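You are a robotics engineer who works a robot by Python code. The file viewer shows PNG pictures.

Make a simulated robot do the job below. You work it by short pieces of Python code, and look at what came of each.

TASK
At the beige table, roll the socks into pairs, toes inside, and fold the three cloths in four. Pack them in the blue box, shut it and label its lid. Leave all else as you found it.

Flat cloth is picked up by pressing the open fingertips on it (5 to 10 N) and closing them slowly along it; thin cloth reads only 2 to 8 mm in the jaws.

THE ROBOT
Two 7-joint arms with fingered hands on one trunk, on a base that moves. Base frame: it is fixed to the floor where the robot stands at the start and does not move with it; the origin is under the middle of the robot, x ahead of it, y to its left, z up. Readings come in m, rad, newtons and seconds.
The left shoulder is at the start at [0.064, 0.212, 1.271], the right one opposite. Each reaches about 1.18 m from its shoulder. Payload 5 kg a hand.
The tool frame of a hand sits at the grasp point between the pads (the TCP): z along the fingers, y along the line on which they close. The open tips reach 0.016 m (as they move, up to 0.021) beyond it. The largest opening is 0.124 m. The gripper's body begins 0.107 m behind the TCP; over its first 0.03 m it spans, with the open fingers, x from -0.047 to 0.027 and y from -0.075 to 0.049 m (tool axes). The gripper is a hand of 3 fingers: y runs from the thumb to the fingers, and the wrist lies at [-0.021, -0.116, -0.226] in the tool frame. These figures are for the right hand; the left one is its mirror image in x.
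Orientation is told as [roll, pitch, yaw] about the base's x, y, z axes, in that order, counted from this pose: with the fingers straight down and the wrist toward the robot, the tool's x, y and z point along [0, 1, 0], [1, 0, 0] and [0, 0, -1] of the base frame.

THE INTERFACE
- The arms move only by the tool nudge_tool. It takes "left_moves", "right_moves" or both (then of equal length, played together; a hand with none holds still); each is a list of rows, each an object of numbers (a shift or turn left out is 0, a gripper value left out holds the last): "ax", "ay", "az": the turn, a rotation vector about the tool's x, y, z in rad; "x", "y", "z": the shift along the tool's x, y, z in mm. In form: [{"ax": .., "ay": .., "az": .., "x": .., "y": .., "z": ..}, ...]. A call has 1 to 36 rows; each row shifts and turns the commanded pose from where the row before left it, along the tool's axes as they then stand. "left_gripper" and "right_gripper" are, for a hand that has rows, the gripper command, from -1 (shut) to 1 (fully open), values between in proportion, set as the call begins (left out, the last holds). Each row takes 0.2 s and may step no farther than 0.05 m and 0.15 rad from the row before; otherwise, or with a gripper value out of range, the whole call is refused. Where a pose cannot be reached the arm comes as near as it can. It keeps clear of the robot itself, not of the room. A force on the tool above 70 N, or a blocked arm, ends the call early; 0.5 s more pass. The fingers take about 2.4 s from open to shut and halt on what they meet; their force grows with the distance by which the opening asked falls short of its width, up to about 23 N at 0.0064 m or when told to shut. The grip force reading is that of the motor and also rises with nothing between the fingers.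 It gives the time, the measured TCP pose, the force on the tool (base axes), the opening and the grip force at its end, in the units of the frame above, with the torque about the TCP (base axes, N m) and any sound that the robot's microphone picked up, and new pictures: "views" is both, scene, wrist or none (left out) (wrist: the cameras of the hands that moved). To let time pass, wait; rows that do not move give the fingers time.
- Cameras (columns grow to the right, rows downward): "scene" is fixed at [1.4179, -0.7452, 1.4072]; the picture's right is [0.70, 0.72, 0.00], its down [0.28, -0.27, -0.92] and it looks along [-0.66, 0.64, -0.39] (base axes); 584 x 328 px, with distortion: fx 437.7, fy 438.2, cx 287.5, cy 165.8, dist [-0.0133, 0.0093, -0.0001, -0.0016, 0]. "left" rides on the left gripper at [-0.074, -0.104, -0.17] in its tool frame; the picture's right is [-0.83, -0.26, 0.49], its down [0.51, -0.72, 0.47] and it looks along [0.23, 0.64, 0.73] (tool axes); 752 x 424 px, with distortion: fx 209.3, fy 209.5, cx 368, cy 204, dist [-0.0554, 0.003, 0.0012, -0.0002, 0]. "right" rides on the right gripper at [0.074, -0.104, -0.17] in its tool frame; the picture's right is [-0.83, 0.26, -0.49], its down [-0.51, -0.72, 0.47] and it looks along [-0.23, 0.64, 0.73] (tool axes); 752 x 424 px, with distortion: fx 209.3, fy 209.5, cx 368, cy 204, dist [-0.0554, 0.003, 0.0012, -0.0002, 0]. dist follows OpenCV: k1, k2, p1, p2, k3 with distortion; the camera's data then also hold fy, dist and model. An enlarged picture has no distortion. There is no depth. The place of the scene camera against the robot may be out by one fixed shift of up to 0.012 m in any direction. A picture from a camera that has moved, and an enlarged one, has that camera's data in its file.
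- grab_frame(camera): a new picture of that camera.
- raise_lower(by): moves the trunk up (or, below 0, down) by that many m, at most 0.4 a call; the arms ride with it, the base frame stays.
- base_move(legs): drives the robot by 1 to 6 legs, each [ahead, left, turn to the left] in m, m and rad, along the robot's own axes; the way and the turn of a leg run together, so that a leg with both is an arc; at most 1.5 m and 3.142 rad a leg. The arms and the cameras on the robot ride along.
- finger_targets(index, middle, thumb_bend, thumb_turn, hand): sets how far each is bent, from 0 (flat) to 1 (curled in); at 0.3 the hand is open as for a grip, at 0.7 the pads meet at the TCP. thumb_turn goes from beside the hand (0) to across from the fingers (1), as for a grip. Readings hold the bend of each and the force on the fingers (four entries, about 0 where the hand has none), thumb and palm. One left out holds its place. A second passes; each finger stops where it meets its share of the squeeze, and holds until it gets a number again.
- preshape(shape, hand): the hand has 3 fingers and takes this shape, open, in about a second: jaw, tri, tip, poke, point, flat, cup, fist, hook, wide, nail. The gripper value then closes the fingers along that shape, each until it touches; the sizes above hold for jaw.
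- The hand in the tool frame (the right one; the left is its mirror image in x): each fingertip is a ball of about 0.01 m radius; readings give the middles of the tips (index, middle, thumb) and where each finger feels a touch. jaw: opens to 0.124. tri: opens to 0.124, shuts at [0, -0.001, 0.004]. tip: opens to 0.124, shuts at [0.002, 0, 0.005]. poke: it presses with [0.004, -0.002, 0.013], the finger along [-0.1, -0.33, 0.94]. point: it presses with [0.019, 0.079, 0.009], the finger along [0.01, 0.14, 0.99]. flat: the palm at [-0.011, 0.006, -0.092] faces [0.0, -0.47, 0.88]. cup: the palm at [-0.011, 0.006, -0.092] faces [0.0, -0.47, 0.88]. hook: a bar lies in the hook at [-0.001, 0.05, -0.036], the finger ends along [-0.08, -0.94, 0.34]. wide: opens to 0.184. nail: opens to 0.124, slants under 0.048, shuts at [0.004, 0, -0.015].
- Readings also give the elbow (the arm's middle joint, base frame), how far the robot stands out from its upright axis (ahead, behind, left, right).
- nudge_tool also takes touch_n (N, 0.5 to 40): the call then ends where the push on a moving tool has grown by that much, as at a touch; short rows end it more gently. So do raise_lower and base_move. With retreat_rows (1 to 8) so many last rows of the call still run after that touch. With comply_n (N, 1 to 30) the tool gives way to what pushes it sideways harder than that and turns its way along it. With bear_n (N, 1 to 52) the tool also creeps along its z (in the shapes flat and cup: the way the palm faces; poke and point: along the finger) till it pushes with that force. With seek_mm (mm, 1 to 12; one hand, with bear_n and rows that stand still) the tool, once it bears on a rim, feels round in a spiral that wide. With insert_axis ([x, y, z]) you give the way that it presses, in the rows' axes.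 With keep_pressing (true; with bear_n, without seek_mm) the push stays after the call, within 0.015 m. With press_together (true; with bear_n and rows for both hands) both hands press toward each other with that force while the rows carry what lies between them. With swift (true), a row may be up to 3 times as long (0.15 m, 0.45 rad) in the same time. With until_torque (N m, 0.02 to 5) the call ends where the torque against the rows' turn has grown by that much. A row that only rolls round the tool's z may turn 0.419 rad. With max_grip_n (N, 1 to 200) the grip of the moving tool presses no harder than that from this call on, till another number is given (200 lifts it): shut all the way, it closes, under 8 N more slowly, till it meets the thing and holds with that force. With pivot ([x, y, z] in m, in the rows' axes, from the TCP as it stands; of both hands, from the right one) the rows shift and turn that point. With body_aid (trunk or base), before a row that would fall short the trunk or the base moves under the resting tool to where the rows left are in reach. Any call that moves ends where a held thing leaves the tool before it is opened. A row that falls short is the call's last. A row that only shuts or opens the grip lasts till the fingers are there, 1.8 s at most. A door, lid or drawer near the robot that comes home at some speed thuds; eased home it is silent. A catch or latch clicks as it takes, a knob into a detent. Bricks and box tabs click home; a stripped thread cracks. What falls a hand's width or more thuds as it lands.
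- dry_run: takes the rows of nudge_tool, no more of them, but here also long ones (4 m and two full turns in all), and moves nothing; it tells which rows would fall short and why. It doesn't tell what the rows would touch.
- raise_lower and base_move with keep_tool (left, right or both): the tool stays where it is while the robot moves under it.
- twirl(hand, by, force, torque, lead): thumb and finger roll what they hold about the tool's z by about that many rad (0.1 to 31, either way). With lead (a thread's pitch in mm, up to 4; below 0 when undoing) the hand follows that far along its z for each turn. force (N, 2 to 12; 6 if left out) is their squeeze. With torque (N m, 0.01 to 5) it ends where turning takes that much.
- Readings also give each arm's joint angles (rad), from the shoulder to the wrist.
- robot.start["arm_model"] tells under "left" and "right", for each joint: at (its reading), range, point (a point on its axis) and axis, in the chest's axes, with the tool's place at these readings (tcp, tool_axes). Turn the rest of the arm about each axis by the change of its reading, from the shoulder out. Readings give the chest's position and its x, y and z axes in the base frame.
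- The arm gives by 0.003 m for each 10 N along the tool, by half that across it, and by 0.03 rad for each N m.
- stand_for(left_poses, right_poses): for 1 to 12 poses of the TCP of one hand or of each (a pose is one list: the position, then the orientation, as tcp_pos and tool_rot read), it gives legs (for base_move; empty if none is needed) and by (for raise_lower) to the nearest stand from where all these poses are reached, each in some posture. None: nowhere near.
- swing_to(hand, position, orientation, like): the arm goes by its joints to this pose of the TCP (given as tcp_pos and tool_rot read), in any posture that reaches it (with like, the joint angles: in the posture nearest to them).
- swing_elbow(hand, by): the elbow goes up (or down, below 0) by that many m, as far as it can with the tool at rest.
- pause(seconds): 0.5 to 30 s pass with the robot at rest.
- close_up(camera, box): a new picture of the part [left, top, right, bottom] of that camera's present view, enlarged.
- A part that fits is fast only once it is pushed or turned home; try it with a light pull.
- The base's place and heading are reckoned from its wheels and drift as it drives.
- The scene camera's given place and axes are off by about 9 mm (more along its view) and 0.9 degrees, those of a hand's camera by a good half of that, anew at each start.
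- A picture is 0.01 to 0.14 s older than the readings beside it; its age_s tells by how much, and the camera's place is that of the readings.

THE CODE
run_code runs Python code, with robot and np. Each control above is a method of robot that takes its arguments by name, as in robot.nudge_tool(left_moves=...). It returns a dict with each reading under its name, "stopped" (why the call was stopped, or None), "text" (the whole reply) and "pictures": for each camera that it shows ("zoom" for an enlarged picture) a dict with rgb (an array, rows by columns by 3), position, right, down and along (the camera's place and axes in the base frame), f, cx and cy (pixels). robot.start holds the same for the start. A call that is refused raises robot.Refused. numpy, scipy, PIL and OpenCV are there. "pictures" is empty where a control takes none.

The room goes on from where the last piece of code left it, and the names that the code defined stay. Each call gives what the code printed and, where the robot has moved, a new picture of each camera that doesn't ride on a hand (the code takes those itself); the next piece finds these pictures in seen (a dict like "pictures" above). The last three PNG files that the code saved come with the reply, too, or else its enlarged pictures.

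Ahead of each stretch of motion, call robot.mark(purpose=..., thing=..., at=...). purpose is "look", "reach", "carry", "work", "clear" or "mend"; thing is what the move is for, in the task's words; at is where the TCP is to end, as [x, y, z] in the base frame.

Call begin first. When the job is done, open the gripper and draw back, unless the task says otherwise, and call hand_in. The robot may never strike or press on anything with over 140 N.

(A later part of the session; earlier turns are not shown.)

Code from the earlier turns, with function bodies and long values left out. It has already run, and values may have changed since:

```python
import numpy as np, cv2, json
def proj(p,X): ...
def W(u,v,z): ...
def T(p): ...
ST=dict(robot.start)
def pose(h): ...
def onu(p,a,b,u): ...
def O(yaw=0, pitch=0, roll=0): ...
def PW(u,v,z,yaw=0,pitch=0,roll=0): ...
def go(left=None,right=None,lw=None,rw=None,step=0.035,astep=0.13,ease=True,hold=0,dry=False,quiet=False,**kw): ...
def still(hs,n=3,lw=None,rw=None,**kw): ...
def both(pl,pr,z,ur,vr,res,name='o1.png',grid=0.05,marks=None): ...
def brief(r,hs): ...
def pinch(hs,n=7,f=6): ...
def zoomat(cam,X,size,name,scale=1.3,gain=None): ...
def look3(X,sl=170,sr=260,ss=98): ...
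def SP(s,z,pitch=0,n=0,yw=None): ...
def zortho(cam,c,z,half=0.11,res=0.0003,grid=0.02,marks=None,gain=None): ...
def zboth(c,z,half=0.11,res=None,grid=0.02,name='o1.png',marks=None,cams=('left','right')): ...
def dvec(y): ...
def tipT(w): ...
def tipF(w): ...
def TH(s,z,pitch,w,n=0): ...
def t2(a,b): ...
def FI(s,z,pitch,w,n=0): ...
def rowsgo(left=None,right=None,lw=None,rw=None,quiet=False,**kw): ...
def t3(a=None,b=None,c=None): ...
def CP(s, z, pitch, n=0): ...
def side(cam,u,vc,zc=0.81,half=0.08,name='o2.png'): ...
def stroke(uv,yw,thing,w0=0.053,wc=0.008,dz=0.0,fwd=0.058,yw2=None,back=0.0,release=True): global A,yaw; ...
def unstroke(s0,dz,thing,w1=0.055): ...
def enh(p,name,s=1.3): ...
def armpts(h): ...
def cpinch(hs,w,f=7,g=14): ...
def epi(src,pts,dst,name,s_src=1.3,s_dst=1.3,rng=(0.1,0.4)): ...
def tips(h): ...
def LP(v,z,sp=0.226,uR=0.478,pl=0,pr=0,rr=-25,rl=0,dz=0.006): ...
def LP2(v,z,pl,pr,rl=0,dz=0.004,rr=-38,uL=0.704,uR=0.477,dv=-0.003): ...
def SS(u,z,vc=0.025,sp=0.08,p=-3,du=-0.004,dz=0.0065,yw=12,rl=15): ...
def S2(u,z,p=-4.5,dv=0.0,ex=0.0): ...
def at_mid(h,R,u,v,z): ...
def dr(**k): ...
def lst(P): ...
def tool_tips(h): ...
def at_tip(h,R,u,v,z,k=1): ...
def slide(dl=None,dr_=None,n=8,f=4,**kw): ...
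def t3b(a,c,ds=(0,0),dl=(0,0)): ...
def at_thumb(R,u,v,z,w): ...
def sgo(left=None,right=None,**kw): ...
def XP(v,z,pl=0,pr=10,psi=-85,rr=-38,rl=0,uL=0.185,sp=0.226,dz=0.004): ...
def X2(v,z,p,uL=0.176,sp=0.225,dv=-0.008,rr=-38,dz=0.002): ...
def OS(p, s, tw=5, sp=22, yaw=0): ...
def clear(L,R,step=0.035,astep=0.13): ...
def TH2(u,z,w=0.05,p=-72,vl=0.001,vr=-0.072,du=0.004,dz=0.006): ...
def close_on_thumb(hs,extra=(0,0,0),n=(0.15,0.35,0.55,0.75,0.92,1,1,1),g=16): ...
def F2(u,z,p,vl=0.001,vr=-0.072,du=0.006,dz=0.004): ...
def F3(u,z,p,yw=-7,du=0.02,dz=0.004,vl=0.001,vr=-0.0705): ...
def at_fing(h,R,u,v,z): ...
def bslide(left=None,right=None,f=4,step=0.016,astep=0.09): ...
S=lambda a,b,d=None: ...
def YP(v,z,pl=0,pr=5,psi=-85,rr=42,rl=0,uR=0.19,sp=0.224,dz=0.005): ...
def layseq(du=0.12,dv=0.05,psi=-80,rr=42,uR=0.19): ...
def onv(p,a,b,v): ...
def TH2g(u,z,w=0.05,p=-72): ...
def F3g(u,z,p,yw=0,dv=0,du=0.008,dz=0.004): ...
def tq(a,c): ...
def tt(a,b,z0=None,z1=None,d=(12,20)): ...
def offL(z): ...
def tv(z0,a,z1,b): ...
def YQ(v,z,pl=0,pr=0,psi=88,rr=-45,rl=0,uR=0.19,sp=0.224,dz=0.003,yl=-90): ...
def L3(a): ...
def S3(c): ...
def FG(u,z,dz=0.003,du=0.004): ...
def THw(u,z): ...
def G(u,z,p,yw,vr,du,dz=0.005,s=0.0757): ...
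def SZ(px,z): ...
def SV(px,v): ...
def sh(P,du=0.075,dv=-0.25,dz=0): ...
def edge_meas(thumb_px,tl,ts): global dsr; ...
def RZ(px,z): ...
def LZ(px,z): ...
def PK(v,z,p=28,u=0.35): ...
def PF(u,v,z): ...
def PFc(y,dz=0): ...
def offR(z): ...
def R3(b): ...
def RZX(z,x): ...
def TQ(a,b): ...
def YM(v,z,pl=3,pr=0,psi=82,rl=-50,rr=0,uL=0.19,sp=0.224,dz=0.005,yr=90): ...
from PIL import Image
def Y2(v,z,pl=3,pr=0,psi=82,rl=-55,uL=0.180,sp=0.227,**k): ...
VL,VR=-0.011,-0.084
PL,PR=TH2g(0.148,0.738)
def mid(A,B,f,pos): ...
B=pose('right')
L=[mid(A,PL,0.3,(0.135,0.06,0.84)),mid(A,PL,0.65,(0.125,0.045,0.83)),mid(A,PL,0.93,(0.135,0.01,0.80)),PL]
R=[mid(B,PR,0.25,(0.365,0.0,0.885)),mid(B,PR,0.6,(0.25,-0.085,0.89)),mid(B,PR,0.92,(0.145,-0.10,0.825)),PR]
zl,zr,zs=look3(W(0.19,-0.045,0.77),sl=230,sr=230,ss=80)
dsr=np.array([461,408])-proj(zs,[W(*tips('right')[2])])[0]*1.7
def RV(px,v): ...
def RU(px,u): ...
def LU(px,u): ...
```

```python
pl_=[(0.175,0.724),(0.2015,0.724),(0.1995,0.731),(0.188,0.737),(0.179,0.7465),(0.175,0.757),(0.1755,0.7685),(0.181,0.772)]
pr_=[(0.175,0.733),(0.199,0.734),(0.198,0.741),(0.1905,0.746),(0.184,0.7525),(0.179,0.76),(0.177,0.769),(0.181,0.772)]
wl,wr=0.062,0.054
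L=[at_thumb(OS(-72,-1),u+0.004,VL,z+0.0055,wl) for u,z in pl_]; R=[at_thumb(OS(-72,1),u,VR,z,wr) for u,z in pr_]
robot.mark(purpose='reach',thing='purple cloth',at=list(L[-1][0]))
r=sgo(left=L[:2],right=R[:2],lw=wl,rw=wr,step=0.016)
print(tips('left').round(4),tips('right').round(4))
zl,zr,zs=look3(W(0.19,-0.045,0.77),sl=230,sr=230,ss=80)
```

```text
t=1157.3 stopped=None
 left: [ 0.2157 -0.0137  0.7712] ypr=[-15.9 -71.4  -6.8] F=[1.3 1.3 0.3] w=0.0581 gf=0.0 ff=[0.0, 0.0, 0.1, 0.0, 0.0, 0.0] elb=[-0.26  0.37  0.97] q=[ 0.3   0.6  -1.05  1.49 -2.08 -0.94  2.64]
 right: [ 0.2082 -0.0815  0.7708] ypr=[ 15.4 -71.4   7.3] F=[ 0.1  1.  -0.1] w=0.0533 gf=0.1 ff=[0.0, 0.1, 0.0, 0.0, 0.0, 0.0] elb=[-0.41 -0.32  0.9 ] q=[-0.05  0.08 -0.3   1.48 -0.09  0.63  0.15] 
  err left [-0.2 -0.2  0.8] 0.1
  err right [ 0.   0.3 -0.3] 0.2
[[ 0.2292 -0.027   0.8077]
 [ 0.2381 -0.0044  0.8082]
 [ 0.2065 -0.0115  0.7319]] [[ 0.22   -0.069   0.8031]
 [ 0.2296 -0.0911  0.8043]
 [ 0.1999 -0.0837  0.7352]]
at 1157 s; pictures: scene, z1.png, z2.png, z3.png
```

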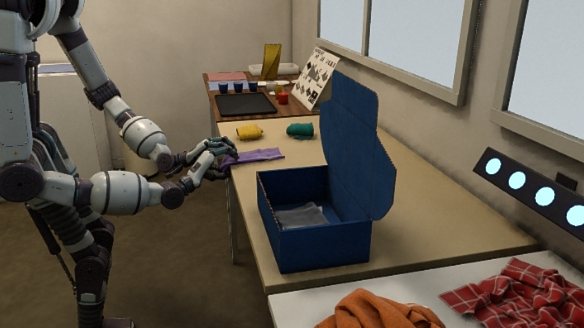

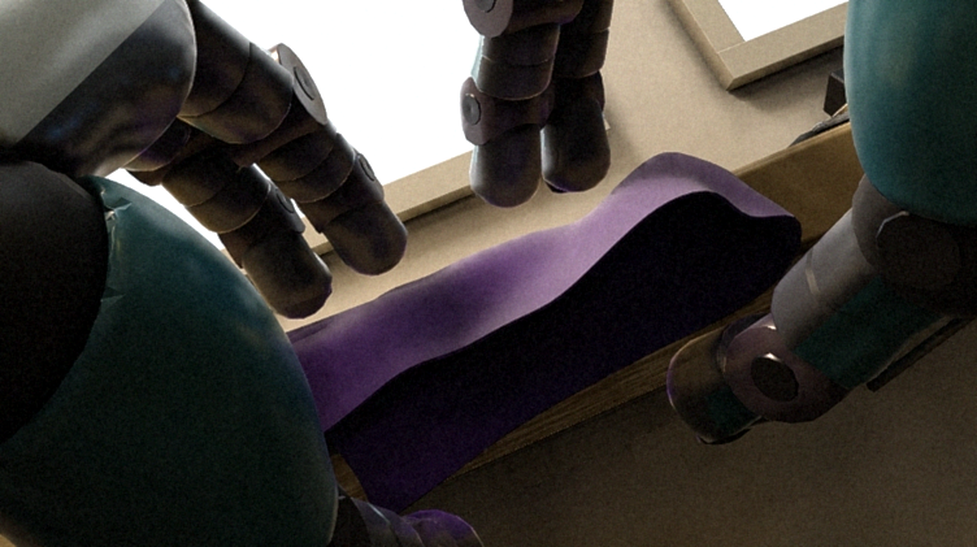

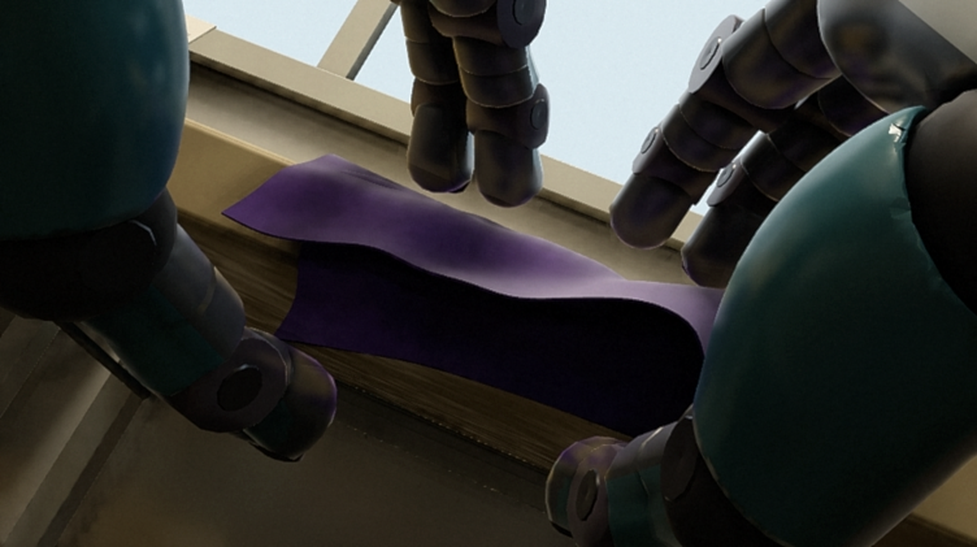

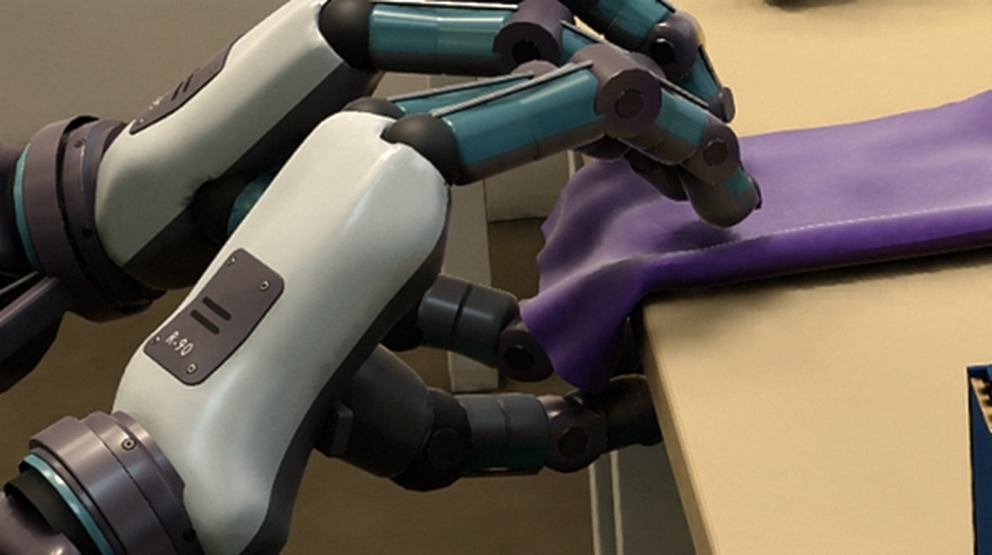

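```python
print([RU((275,337),u) for u in (0.19,0.2)],[RU((222,213),u) for u in (0.18,0.19)])
print('left thumb seen by right',RU((290,400),0.203))
print(t2(L3((400,512)),R3((275,337))), t2(L3((370,500)),R3((275,337))))
```

```text
[array([ 0.19  , -0.0071,  0.7361]), array([ 0.2   , -0.0029,  0.7364])] [array([0.18  , 0.013 , 0.7548]), array([0.19  , 0.0184, 0.7561])]
left thumb seen by right [ 0.203  -0.012   0.7254]
(array([ 0.1872, -0.0081,  0.7376]), [0.0016, 0.0016]) (array([ 0.1968, -0.0035,  0.7403]), [0.0041, 0.0041])
at 1157 s; pictures: none, as the robot has not moved
```

```python
VL,VR=-0.019,-0.086
L=[at_thumb(OS(-72,-1),u+0.004,VL,z+0.0055,wl) for u,z in pl_]; R=[at_thumb(OS(-72,1),u,VR,z,wr) for u,z in pr_]
L[1]=at_thumb(OS(-72,-1),0.2045,VL,0.7315,wl)
r=rowsgo(left=L[1:]+[L[-1]],right=R[1:]+[R[-1]])
print(tips('left').round(4),tips('right').round(4))
zl,zr,zs=look3(W(0.19,-0.045,0.78),sl=230,sr=230,ss=80)
```

```text
t=1159.4 stopped=None
 left: [ 0.1951 -0.0215  0.8178] ypr=[-16.5 -71.3  -6.7] F=[1.4 1.4 0.6] w=0.0581 gf=0.0 ff=[0.0, 0.0, 0.1, 0.1, 0.1, 0.0] elb=[-0.28  0.4   0.98] q=[ 0.26  0.65 -1.02  1.66 -2.02 -0.88  2.53]
 right: [ 0.1904 -0.0834  0.8089] ypr=[ 15.8 -71.2   7.2] F=[-0.3  0.7 -0.3] w=0.0533 gf=0.1 ff=[0.0, 0.0, 0.1, 0.0, 0.0, 0.0] elb=[-0.43 -0.33  0.9 ] q=[-0.11  0.1  -0.31  1.63 -0.09  0.55  0.16] 
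[[ 0.2085 -0.0349  0.8543]
 [ 0.2177 -0.0124  0.8547]
 [ 0.1858 -0.0191  0.7785]] [[ 0.2023 -0.0708  0.8411]
 [ 0.212  -0.0928  0.8423]
 [ 0.1819 -0.0857  0.7733]]
at 1159 s; pictures: scene, z1.png, z2.png, z3.png
```

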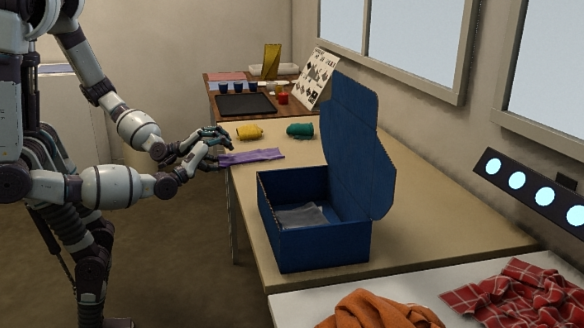

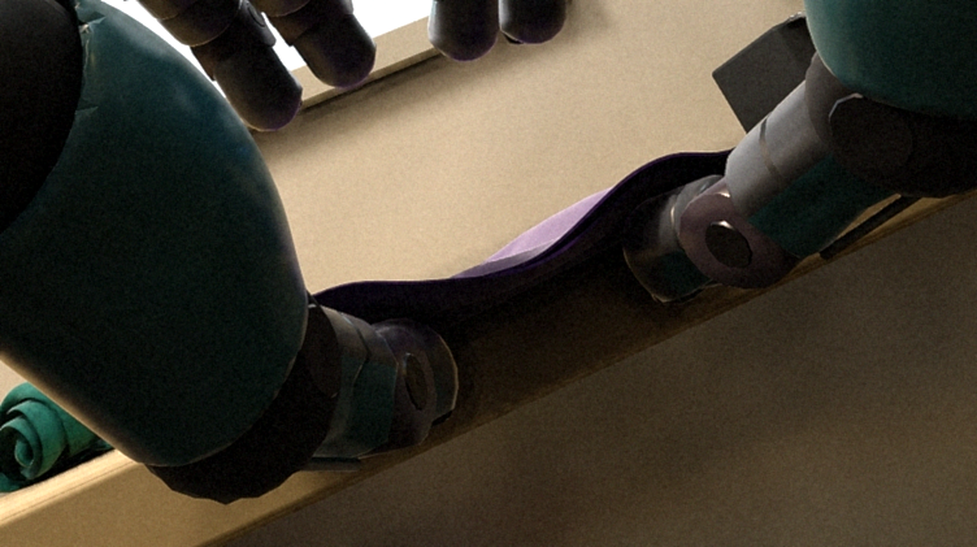

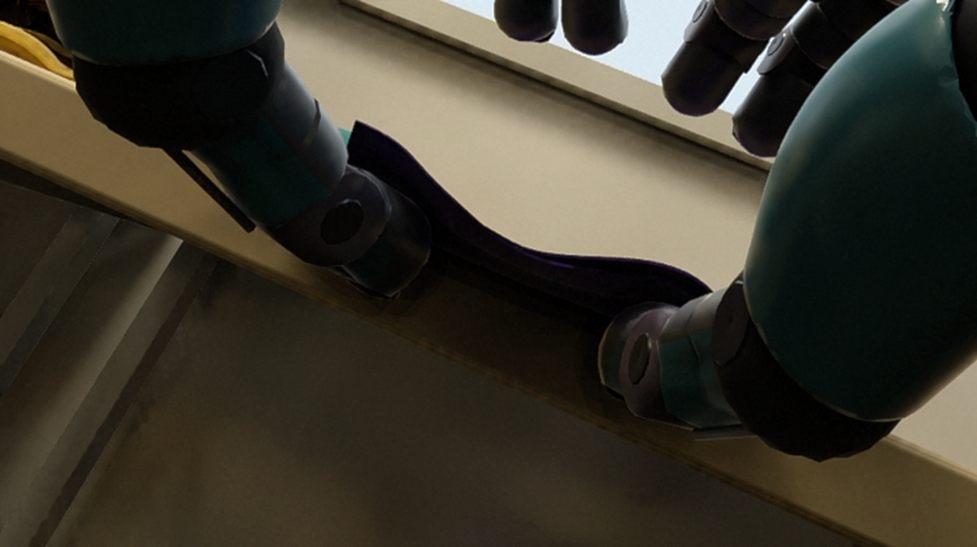

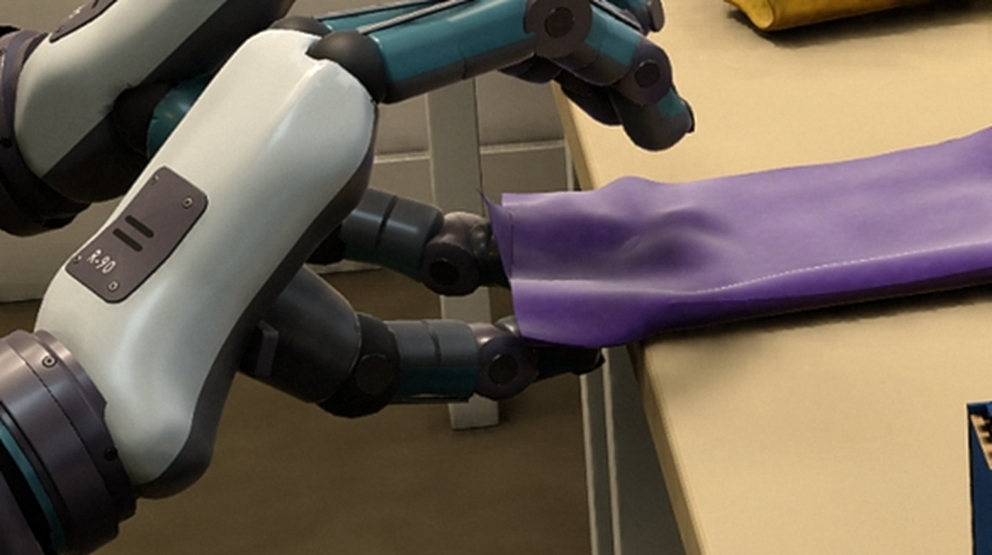

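```python
r=close_on_thumb(['left','right'],extra=(0.001,0,0.006),n=(0.12,0.27,0.42,0.57,0.72,0.87,0.97,1,1,1))
print(tips('left').round(4),tips('right').round(4))
zl,zr,zs=look3(W(0.19,-0.045,0.79),sl=230,sr=230,ss=80)
```

```text
t=1161.8 stopped=None
 left: [ 0.1873 -0.0186  0.7957] ypr=[-16.4 -71.3  -6.7] F=[1.5 1.  0.5] w=0.0 gf=1.0 ff=[0.1, 0.0, 0.0, 0.0, 0.0, 0.1] elb=[-0.28  0.39  0.98] q=[ 0.26  0.64 -1.04  1.61 -2.05 -0.92  2.57]
 right: [ 0.1836 -0.0858  0.7902] ypr=[ 15.8 -71.2   7.2] F=[-0.1  0.9 -0.1] w=0.0 gf=3.2 ff=[0.1, 0.1, 0.1, 0.0, 0.0, 0.0] elb=[-0.44 -0.33  0.9 ] q=[-0.11  0.1  -0.31  1.58 -0.09  0.59  0.15] 
[[ 0.1916 -0.0296  0.8006]
 [ 0.2    -0.0067  0.7994]
 [ 0.1877 -0.0183  0.7829]] [[ 0.1866 -0.0751  0.7929]
 [ 0.196  -0.0977  0.7895]
 [ 0.1844 -0.0854  0.7774]]
at 1165 s; pictures: scene, z1.png, z2.png, z3.png
```

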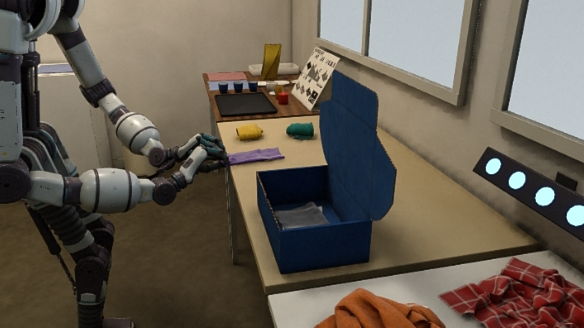

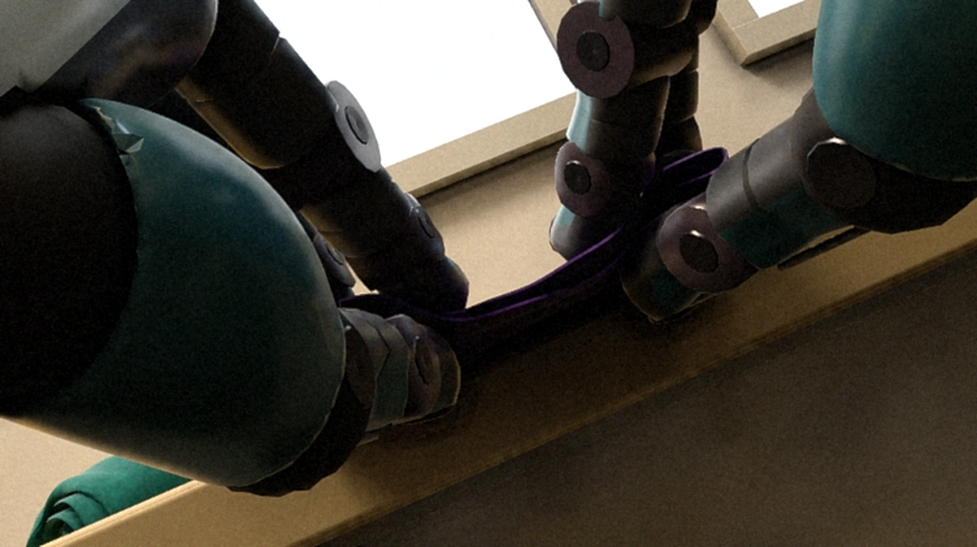

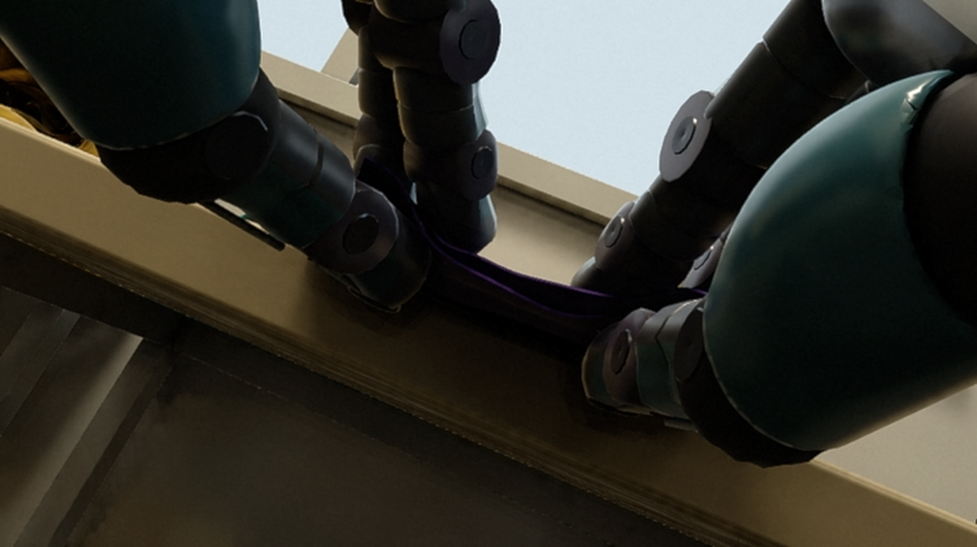

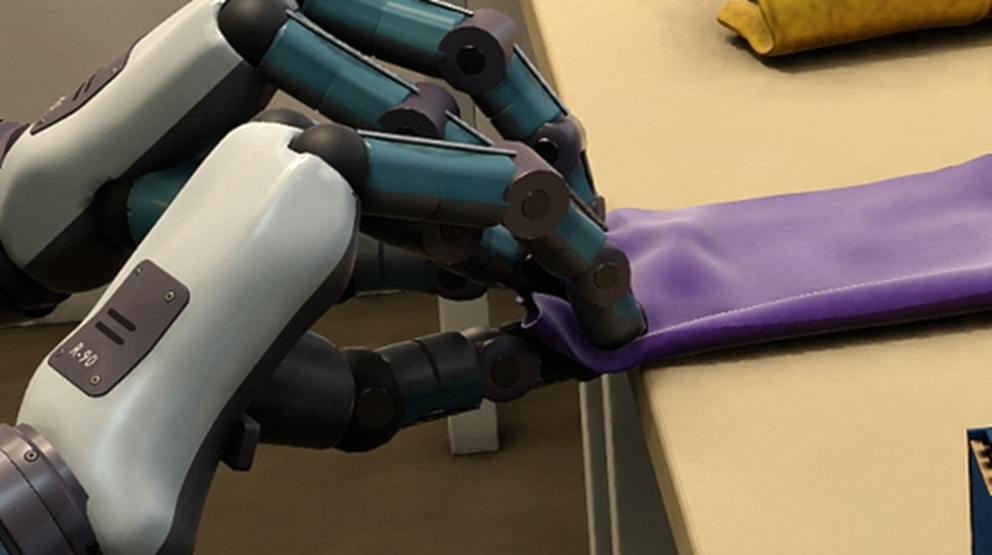

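```python
r=robot.grab_frame(camera='scene'); print(r.get('left_gripper_force'),r.get('right_gripper_force'))
S=0.0675
def G2(u,z,p,yw,vr,du=0.004): return G(u,z,p,yw,vr,du,s=S)
seq=[G2(0.188,0.81,-68,0,-0.0855),G2(0.205,0.843,-54,0,-0.083),G2(0.245,0.876,-30,0,-0.078),G2(0.296,0.886,-3,0,-0.073),G2(0.34,0.863,16,0,-0.069)]
L=[s[0] for s in seq]; R=[s[1] for s in seq]
print(dr(left=L,right=R,step=0.02,astep=0.12),[float(x) for x in clear(L,R)])
```

```text
None None
15 rows: every row is in reach [0.068, 0.068, 0.068, 0.068, 0.068, 0.068, 0.068, 0.068, 0.068, 0.068, 0.068, 0.068, 0.068]
at 1169 s; pictures: scene
```

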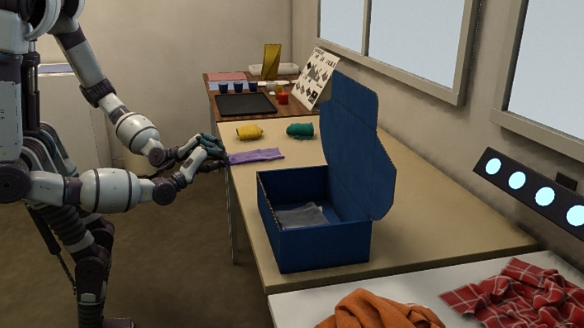

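```python
robot.mark(purpose='work',thing='purple cloth',at=list(L[-1][0]))
r=still(['left','right'],1)
if min(r['left_gripper_force'],r['right_gripper_force'])>12:
    r=sgo(left=L,right=R,step=0.02,astep=0.12)
    print(tips('left').round(4),tips('right').round(4))
    zboth((0.36,-0.03),0.785,half=0.11)
    zs=zoomat('scene',W(0.35,-0.05,0.82),100,'z3.png',1.7)
```

```text
t=1169.3 stopped=None
 left: [ 0.1873 -0.0187  0.7957] ypr=[-16.4 -71.3  -6.7] F=[1.6 0.8 0.5] w=0.0 gf=16.4 ff=[0.0, 0.0, 0.0, 0.1, 0.1, 0.1] elb=[-0.28  0.39  0.98] q=[ 0.26  0.64 -1.04  1.61 -2.05 -0.92  2.57]
 right: [ 0.1836 -0.0858  0.7903] ypr=[ 15.8 -71.2   7.1] F=[-0.2  1.3  0. ] w=0.0 gf=15.9 ff=[0.0, 0.0, 0.0, 0.0, 0.0, 0.0] elb=[-0.44 -0.33  0.9 ] q=[-0.11  0.1  -0.31  1.58 -0.09  0.59  0.15] 
t=1173.2 stopped=None
 left: [ 0.3425 -0.0019  0.8693] ypr=[ -5.5  16.1 -23.6] F=[ 1.2 -4.2  1.4] w=0.0 gf=15.8 ff=[0.0, 0.0, 0.0, 0.0, 0.0, 0.0] elb=[-0.02  0.41  1.16] q=[ 1.1   0.7  -1.27  1.57  1.09 -0.94  0.93]
 right: [ 0.3392 -0.0671  0.8633] ypr=[ 5.5 16.1 23.4] F=[-2.2  2.4 -5.1] w=0.0 gf=16.3 ff=[0.0, 0.0, 0.1, 0.1, 0.0, 0.0] elb=[-0.09 -0.37  0.98] q=[ 0.65  0.2  -0.48  1.54  0.56 -1.41  0.6 ] 
  err left [-1.5 -0.3  1.3] 0.4
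  err right [-0.8  1.9  0.3] 0.4
[[ 0.3474 -0.0122  0.8652]
 [ 0.3457  0.0109  0.8579]
 [ 0.3327 -0.0016  0.8677]] [[ 0.3425 -0.0544  0.8621]
 [ 0.3398 -0.0797  0.852 ]
 [ 0.3283 -0.0666  0.8625]]
at 1176 s; pictures: scene, o1.png, z3.png
```

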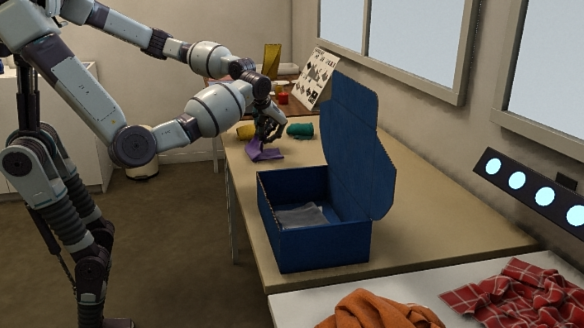

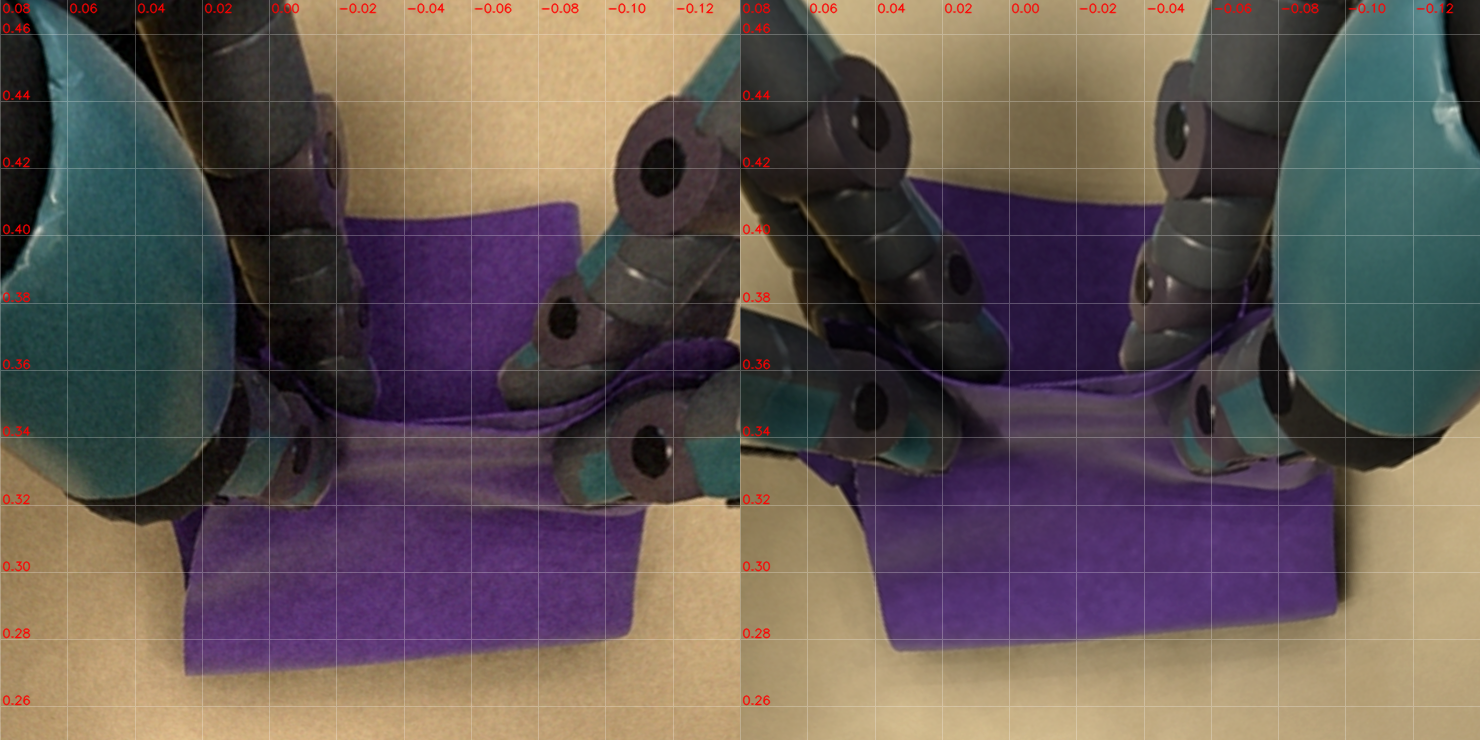

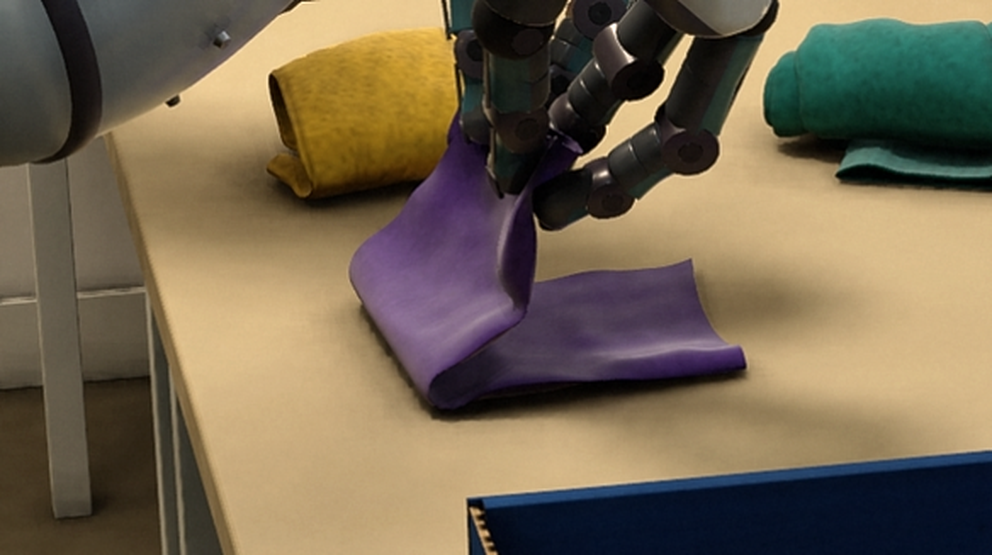

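```python
seq=[G2(0.37,0.840,24,0,-0.067),G2(0.388,0.814,30,0,-0.065,du=0.003)]
L=[s[0] for s in seq]; R=[s[1] for s in seq]
r=sgo(left=L,right=R,step=0.016,astep=0.1)
print(tips('left').round(4),tips('right').round(4))
zboth((0.36,-0.03),0.79,half=0.11)
zs=zoomat('scene',W(0.35,-0.05,0.81),90,'z3.png',1.7)
```

```text
t=1181.6 stopped=None
 left: [0.3918 0.0014 0.8198] ypr=[ -6.   29.9 -25.4] F=[ 1.2 -7.2  1.6] w=0.0 gf=16.2 ff=[0.1, 0.1, 0.0, 0.0, 0.1, 0.0] elb=[0.03 0.33 1.15] q=[ 1.15  0.51 -1.27  1.14  1.38 -1.07  0.65]
 right: [ 0.3877 -0.0642  0.8147] ypr=[ 5.7 30.1 25.2] F=[-2.8  4.4 -6.4] w=0.0 gf=16.1 ff=[0.0, 0.0, 0.0, 0.0, 0.2, 0.1] elb=[-0.01 -0.35  1.03] q=[ 0.86  0.16 -0.6   1.11  0.77 -1.39  0.57] 
  err left [ 0.8 -1.   0.8] 0.5
  err right [-0.3  0.8  0.7] 0.5
[[ 0.3959 -0.0096  0.8136]
 [ 0.3915  0.0141  0.8074]
 [ 0.382   0.0017  0.8206]] [[ 0.3907 -0.0515  0.8117]
 [ 0.3854 -0.0767  0.8036]
 [ 0.3761 -0.0627  0.8178]]
at 1185 s; pictures: scene, o1.png, z3.png
```

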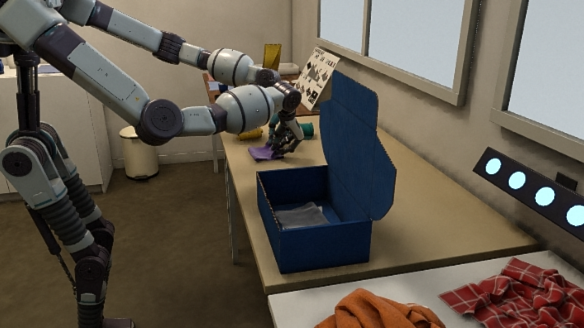

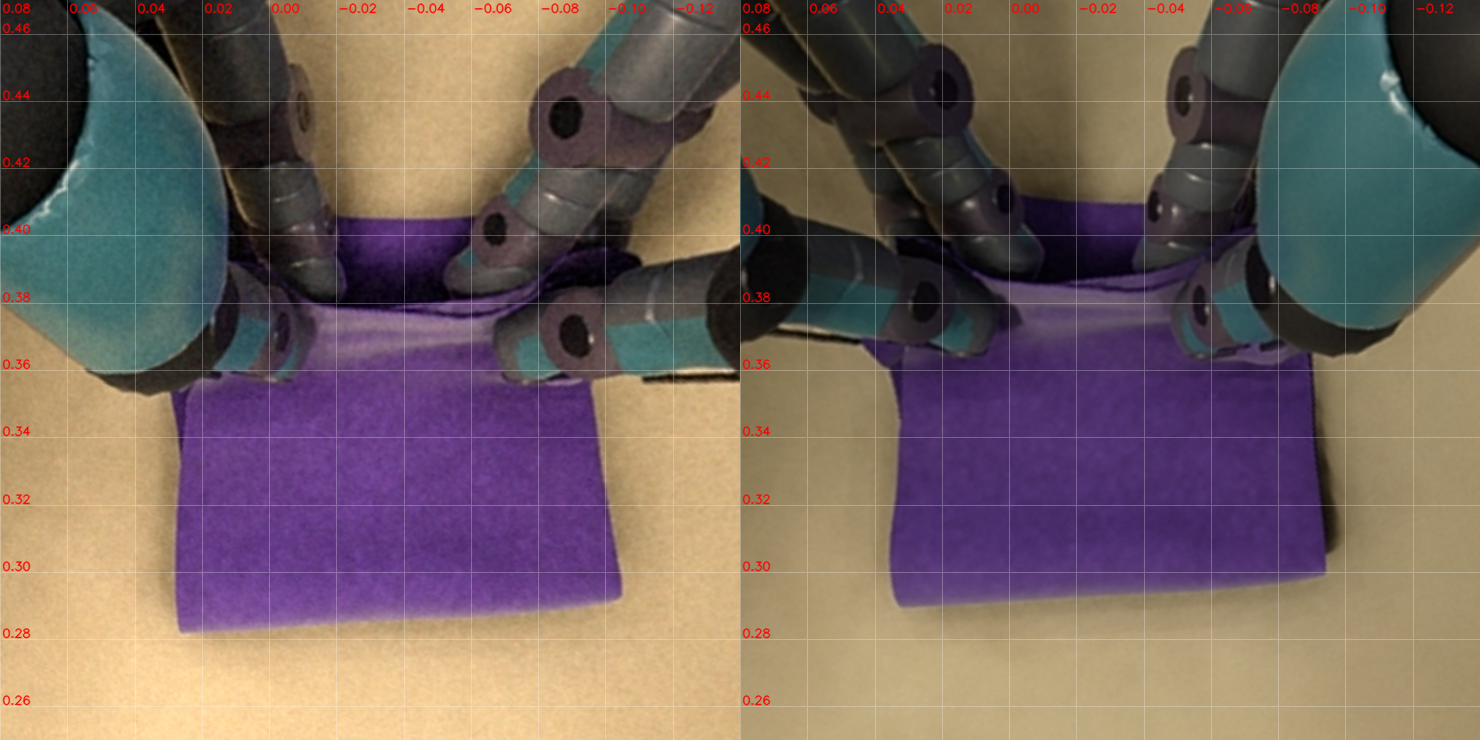

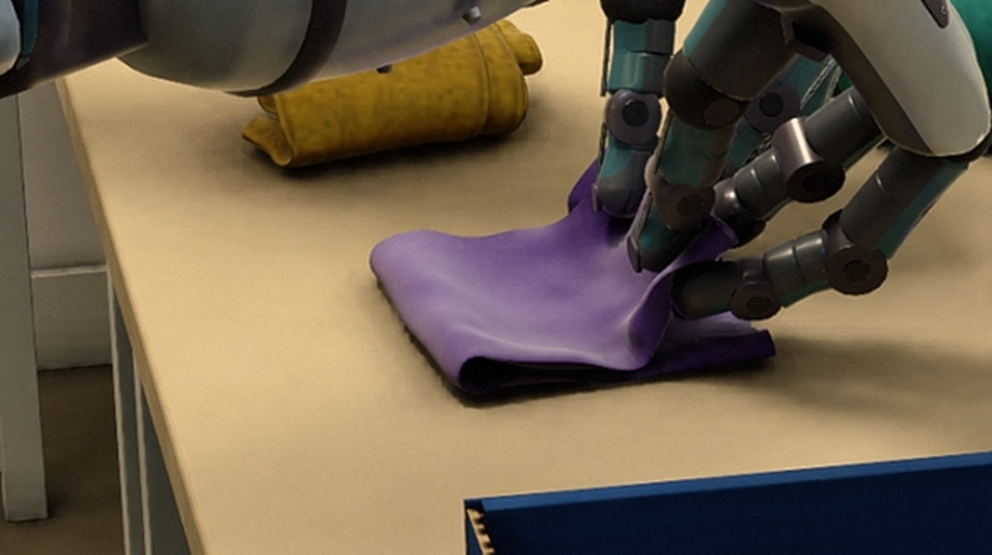

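```python
print({h:T(pose(h)[0]).round(4) for h in ('left','right')}, ST.get('t'))
robot.mark(purpose='clear',thing='purple cloth',at=list(W(0.43,0.0,0.85)))
still(['left','right'],2,lw=0.024,rw=0.024)
seq=[G2(0.406,0.818,30,0,-0.065,du=0.003),G2(0.424,0.829,29,0,-0.065,du=0.003),G2(0.436,0.85,26,0,-0.065,du=0.003)]
L=[s[0] for s in seq]; R=[s[1] for s in seq]
r=sgo(left=L,right=R,step=0.014,astep=0.1)
zboth((0.36,-0.03),0.79,half=0.11)
zs=zoomat('scene',W(0.35,-0.05,0.81),90,'z3.png',1.7)
```

```text
{'left': array([0.3918, 0.0014, 0.8198]), 'right': array([ 0.3877, -0.0642,  0.8147])} 1181.6
t=1188.0 stopped=None
 left: [0.3917 0.0008 0.8207] ypr=[ -6.   29.8 -25.3] F=[ 1.3 -1.2  0.5] w=0.0244 gf=0.0 ff=[0.0, 0.1, 0.1, 0.0, 0.0, 0.0] elb=[0.03 0.33 1.15] q=[ 1.15  0.51 -1.27  1.14  1.38 -1.07  0.66]
 right: [ 0.3864 -0.0633  0.8152] ypr=[ 5.6 30.  25. ] F=[-2.7 -1.6 -5.4] w=0.0244 gf=0.1 ff=[0.1, 0.0, 0.1, 0.1, 0.0, 0.1] elb=[-0.01 -0.35  1.03] q=[ 0.86  0.16 -0.6   1.12  0.76 -1.4   0.57] 
t=1189.7 stopped=None
 left: [0.4394 0.0051 0.8518] ypr=[ -4.9  26.  -23.7] F=[ 1.4 -1.2  0.4] w=0.0244 gf=0.0 ff=[0.0, 0.0, 0.0, 0.1, 0.0, 0.0] elb=[0.05 0.32 1.17] q=[ 1.2   0.47 -1.25  1.06  1.35 -1.07  0.61]
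 right: [ 0.4369 -0.0683  0.8483] ypr=[ 5.6 25.7 24.1] F=[-2.5 -1.5 -5.5] w=0.0244 gf=0.1 ff=[0.1, 0.0, 0.0, 0.0, 0.0, 0.1] elb=[ 0.02 -0.34  1.06] q=[ 0.95  0.14 -0.58  1.03  0.75 -1.35  0.52] 
  err left [ 0.4  2.7 -3.2] 0.7
  err right [ 0.9 -3.3 -1.7] 0.4
at 1190 s; pictures: scene, o1.png, z3.png
```

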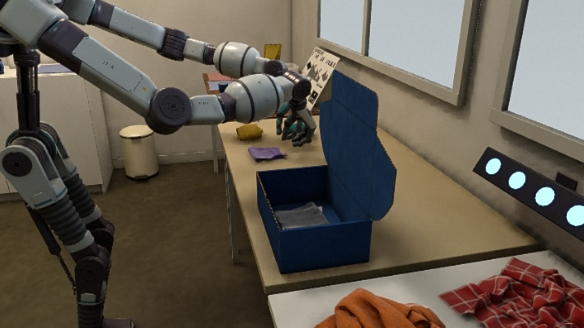

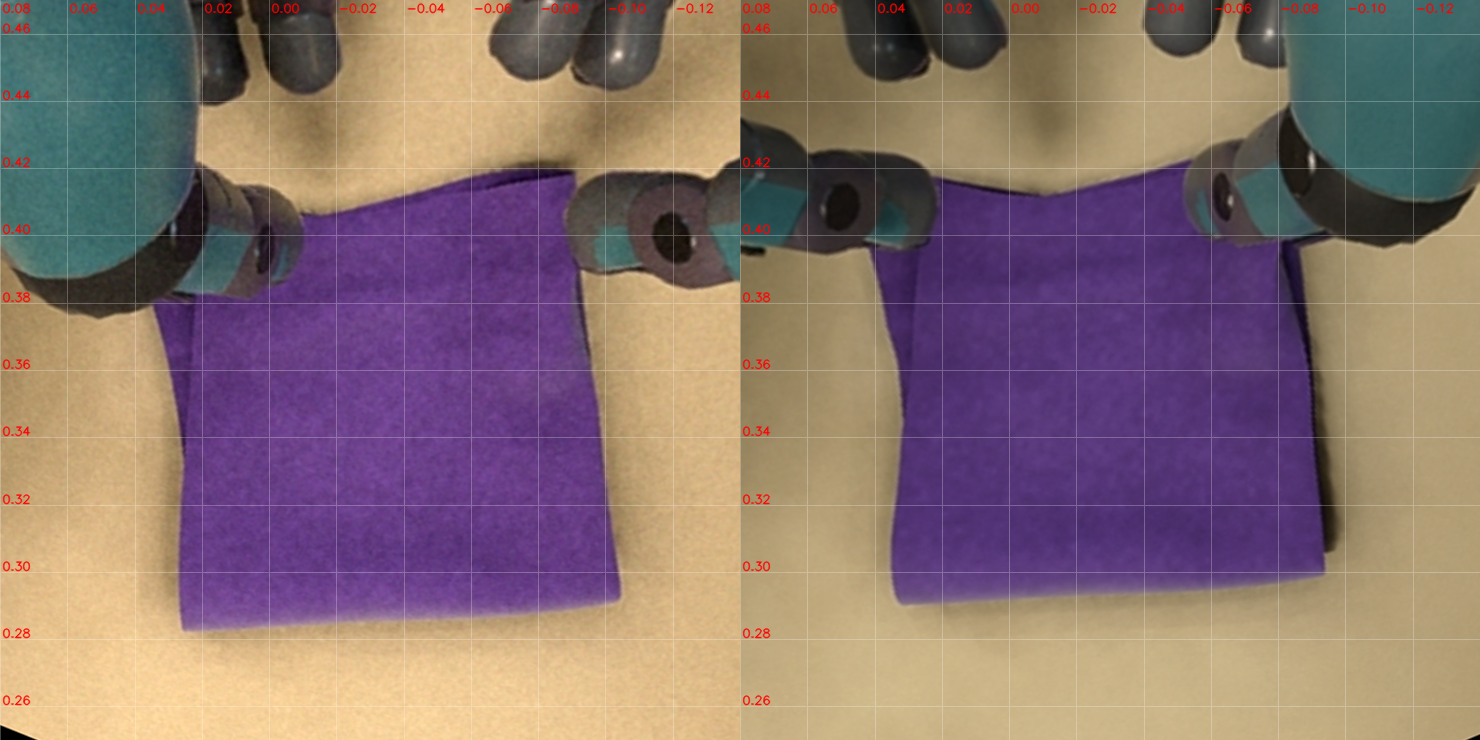

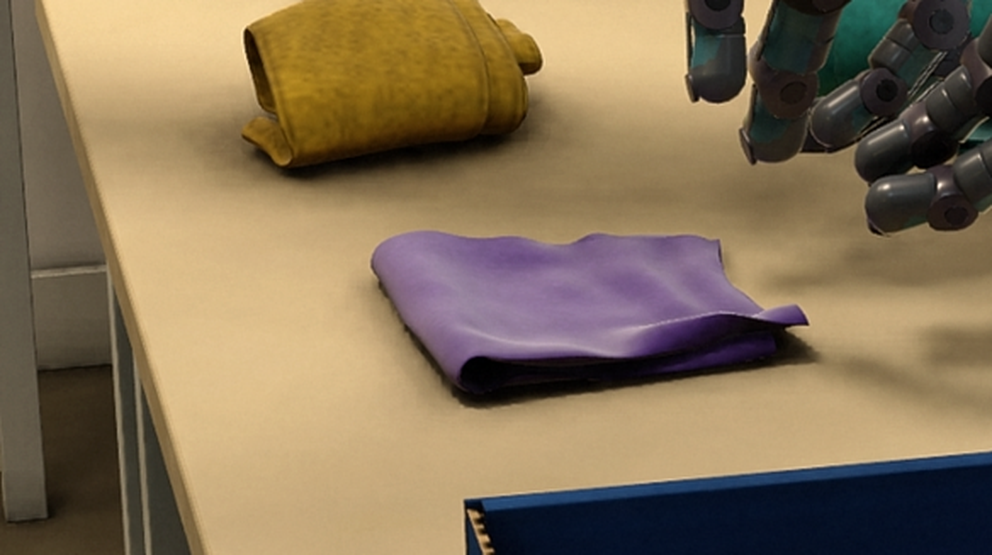

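```python
import linecache,re
ks=sorted([k for k in linecache.cache if re.match(r'code\d+',k)],key=lambda k:int(k[4:]))
print(len(ks),ks[:3],ks[-3:])
src={k:''.join(linecache.cache[k][2]) for k in ks if len(linecache.cache[k])>2}
hits=[k for k in src if 'bslide(' in src[k]]
print(hits)
print([k for k in src if 'PK(' in src[k]])
```

```text
399 ['code0', 'code1', 'code2'] ['code396', 'code397', 'code398']
['code248', 'code277', 'code289', 'code293', 'code294', 'code333', 'code398']
['code341', 'code342', 'code343', 'code348', 'code349', 'code350', 'code354', 'code355', 'code357', 'code358', 'code359', 'code398']
at 1190 s; pictures: none, as the robot has not moved
```

```python
Lp=[PW(0.41,-0.008,0.868,-18,12,-14),PW(0.366,-0.033,0.838,-35,-1,0),PW(0.363,-0.036,0.818,-37,-1.3,0)]
Rp=[PW(0.37,-0.16,0.93,5,10,18),PW(0.21,-0.35,1.06,10,-3,5),PW(0.10,-0.485,1.15,15,-5,0)]
print([float(x) for x in clear(Lp,Rp,step=0.04)]); print(dr(left=Lp,right=Rp,step=0.04))
robot.mark(purpose='reach',thing='purple cloth',at=list(W(0.363,-0.036,0.803)))
r=sgo(left=Lp,right=Rp,lw=0.052,step=0.04)
if r and not r['stopped']:
    r=go(left=[PW(0.363,-0.036,0.796,-37,-1.3,0)],step=0.004,touch_n=2.0,ease=False)
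    print(tips('left'))
    Image.fromarray(zortho('left',(0.35,-0.04),0.79,0.10,0.0003,gain=1.2)).save('o1.png')
```

```text
[0.085, 0.102, 0.123, 0.147, 0.176, 0.206, 0.219, 0.236, 0.258, 0.283, 0.311, 0.342, 0.376, 0.411, 0.446, 0.483, 0.501]
17 rows: every row is in reach
t=1193.5 stopped=None
 left: [ 0.3638 -0.0365  0.8184] ypr=[-36.9  -1.5  -0.1] F=[0.9 0.9 0.5] w=0.0511 gf=0.0 ff=[0.1, 0.0, 0.0, 0.0, 0.0, 0.0] elb=[0.   0.38 1.15] q=[ 1.14  0.62 -1.43  1.54  0.83 -0.72  0.44]
 right: [ 0.0986 -0.4843  1.1498] ypr=[15.  -5.3  0.3] F=[-1.7  0.3 -3.3] w=0.0244 gf=0.0 ff=[0.1, 0.1, 0.0, 0.1, 0.1, 0.0] elb=[-0.37 -0.72  1.15] q=[-0.12  1.06  0.55  2.4   1.18 -1.37  0.27] 
  err left [ 0.8 -0.5  0.4] 0.3
  err right [-1.4  0.7 -0.2] 0.4
t=1195.2 stopped=stopped in row 6 (left hand): the force on the tool changed by as much as was asked; the commanded pose now lies on the row's line, as far along as the tool got
 left: [ 0.3636 -0.0359  0.8025] ypr=[-36.9  -1.4  -0.1] F=[0.1 0.1 1.7] w=0.0518 gf=0.1 ff=[0.0, 0.0, 0.0, 0.0, 0.0, 0.1] elb=[-0.    0.38  1.14] q=[ 1.12  0.61 -1.43  1.51  0.82 -0.7   0.43] 
  err left [0.6 0.1 6.5] 0.2
[[ 0.3867 -0.0644  0.798 ]
 [ 0.4018 -0.045   0.799 ]
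 [ 0.3343 -0.0137  0.7971]]
at 1195 s; pictures: scene, o1.png
```

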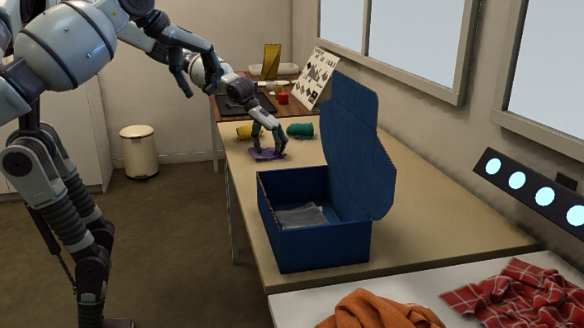

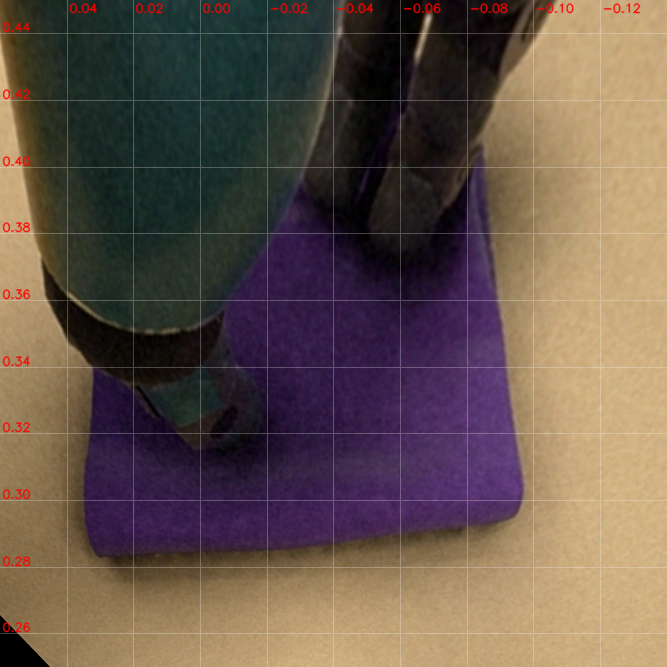

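```python
robot.mark(purpose='carry',thing='purple cloth',at=list(W(0.253,-0.036,0.802)))
go(left=[(pose('left')[0]+np.array([0,0,-0.001]),O(-37,-1.3,0))],hold=1,bear_n=4,quiet=True)
bslide(left=[PW(0.2525,-0.036,0.8,-41,-1.3,0)],step=0.016)
print(tips('left'))
Image.fromarray(zortho('left',(0.24,-0.04),0.79,0.10,0.0003,gain=1.3)).save('o1.png')
zs=zoomat('scene',W(0.24,-0.04,0.79),90,'z3.png',1.7,gain=1.2)
```

```text
t=1197.9 stopped=None
 left: [ 0.2529 -0.0355  0.8024] ypr=[-41.   -1.1   0.5] F=[ 1.  -0.6  5.2] w=0.0518 gf=0.1 ff=[0.1, 0.1, 0.1, 0.1, 0.0, 0.0] elb=[-0.05  0.42  1.13] q=[ 1.01  0.73 -1.41  1.8   0.65 -0.77  0.53] 
  err left [0.4 0.5 0.1] 0.5
[[ 0.2739 -0.0656  0.7976]
 [ 0.2902 -0.0474  0.7978]
 [ 0.2253 -0.0112  0.7972]]
at 1198 s; pictures: scene, o1.png, z3.png
```

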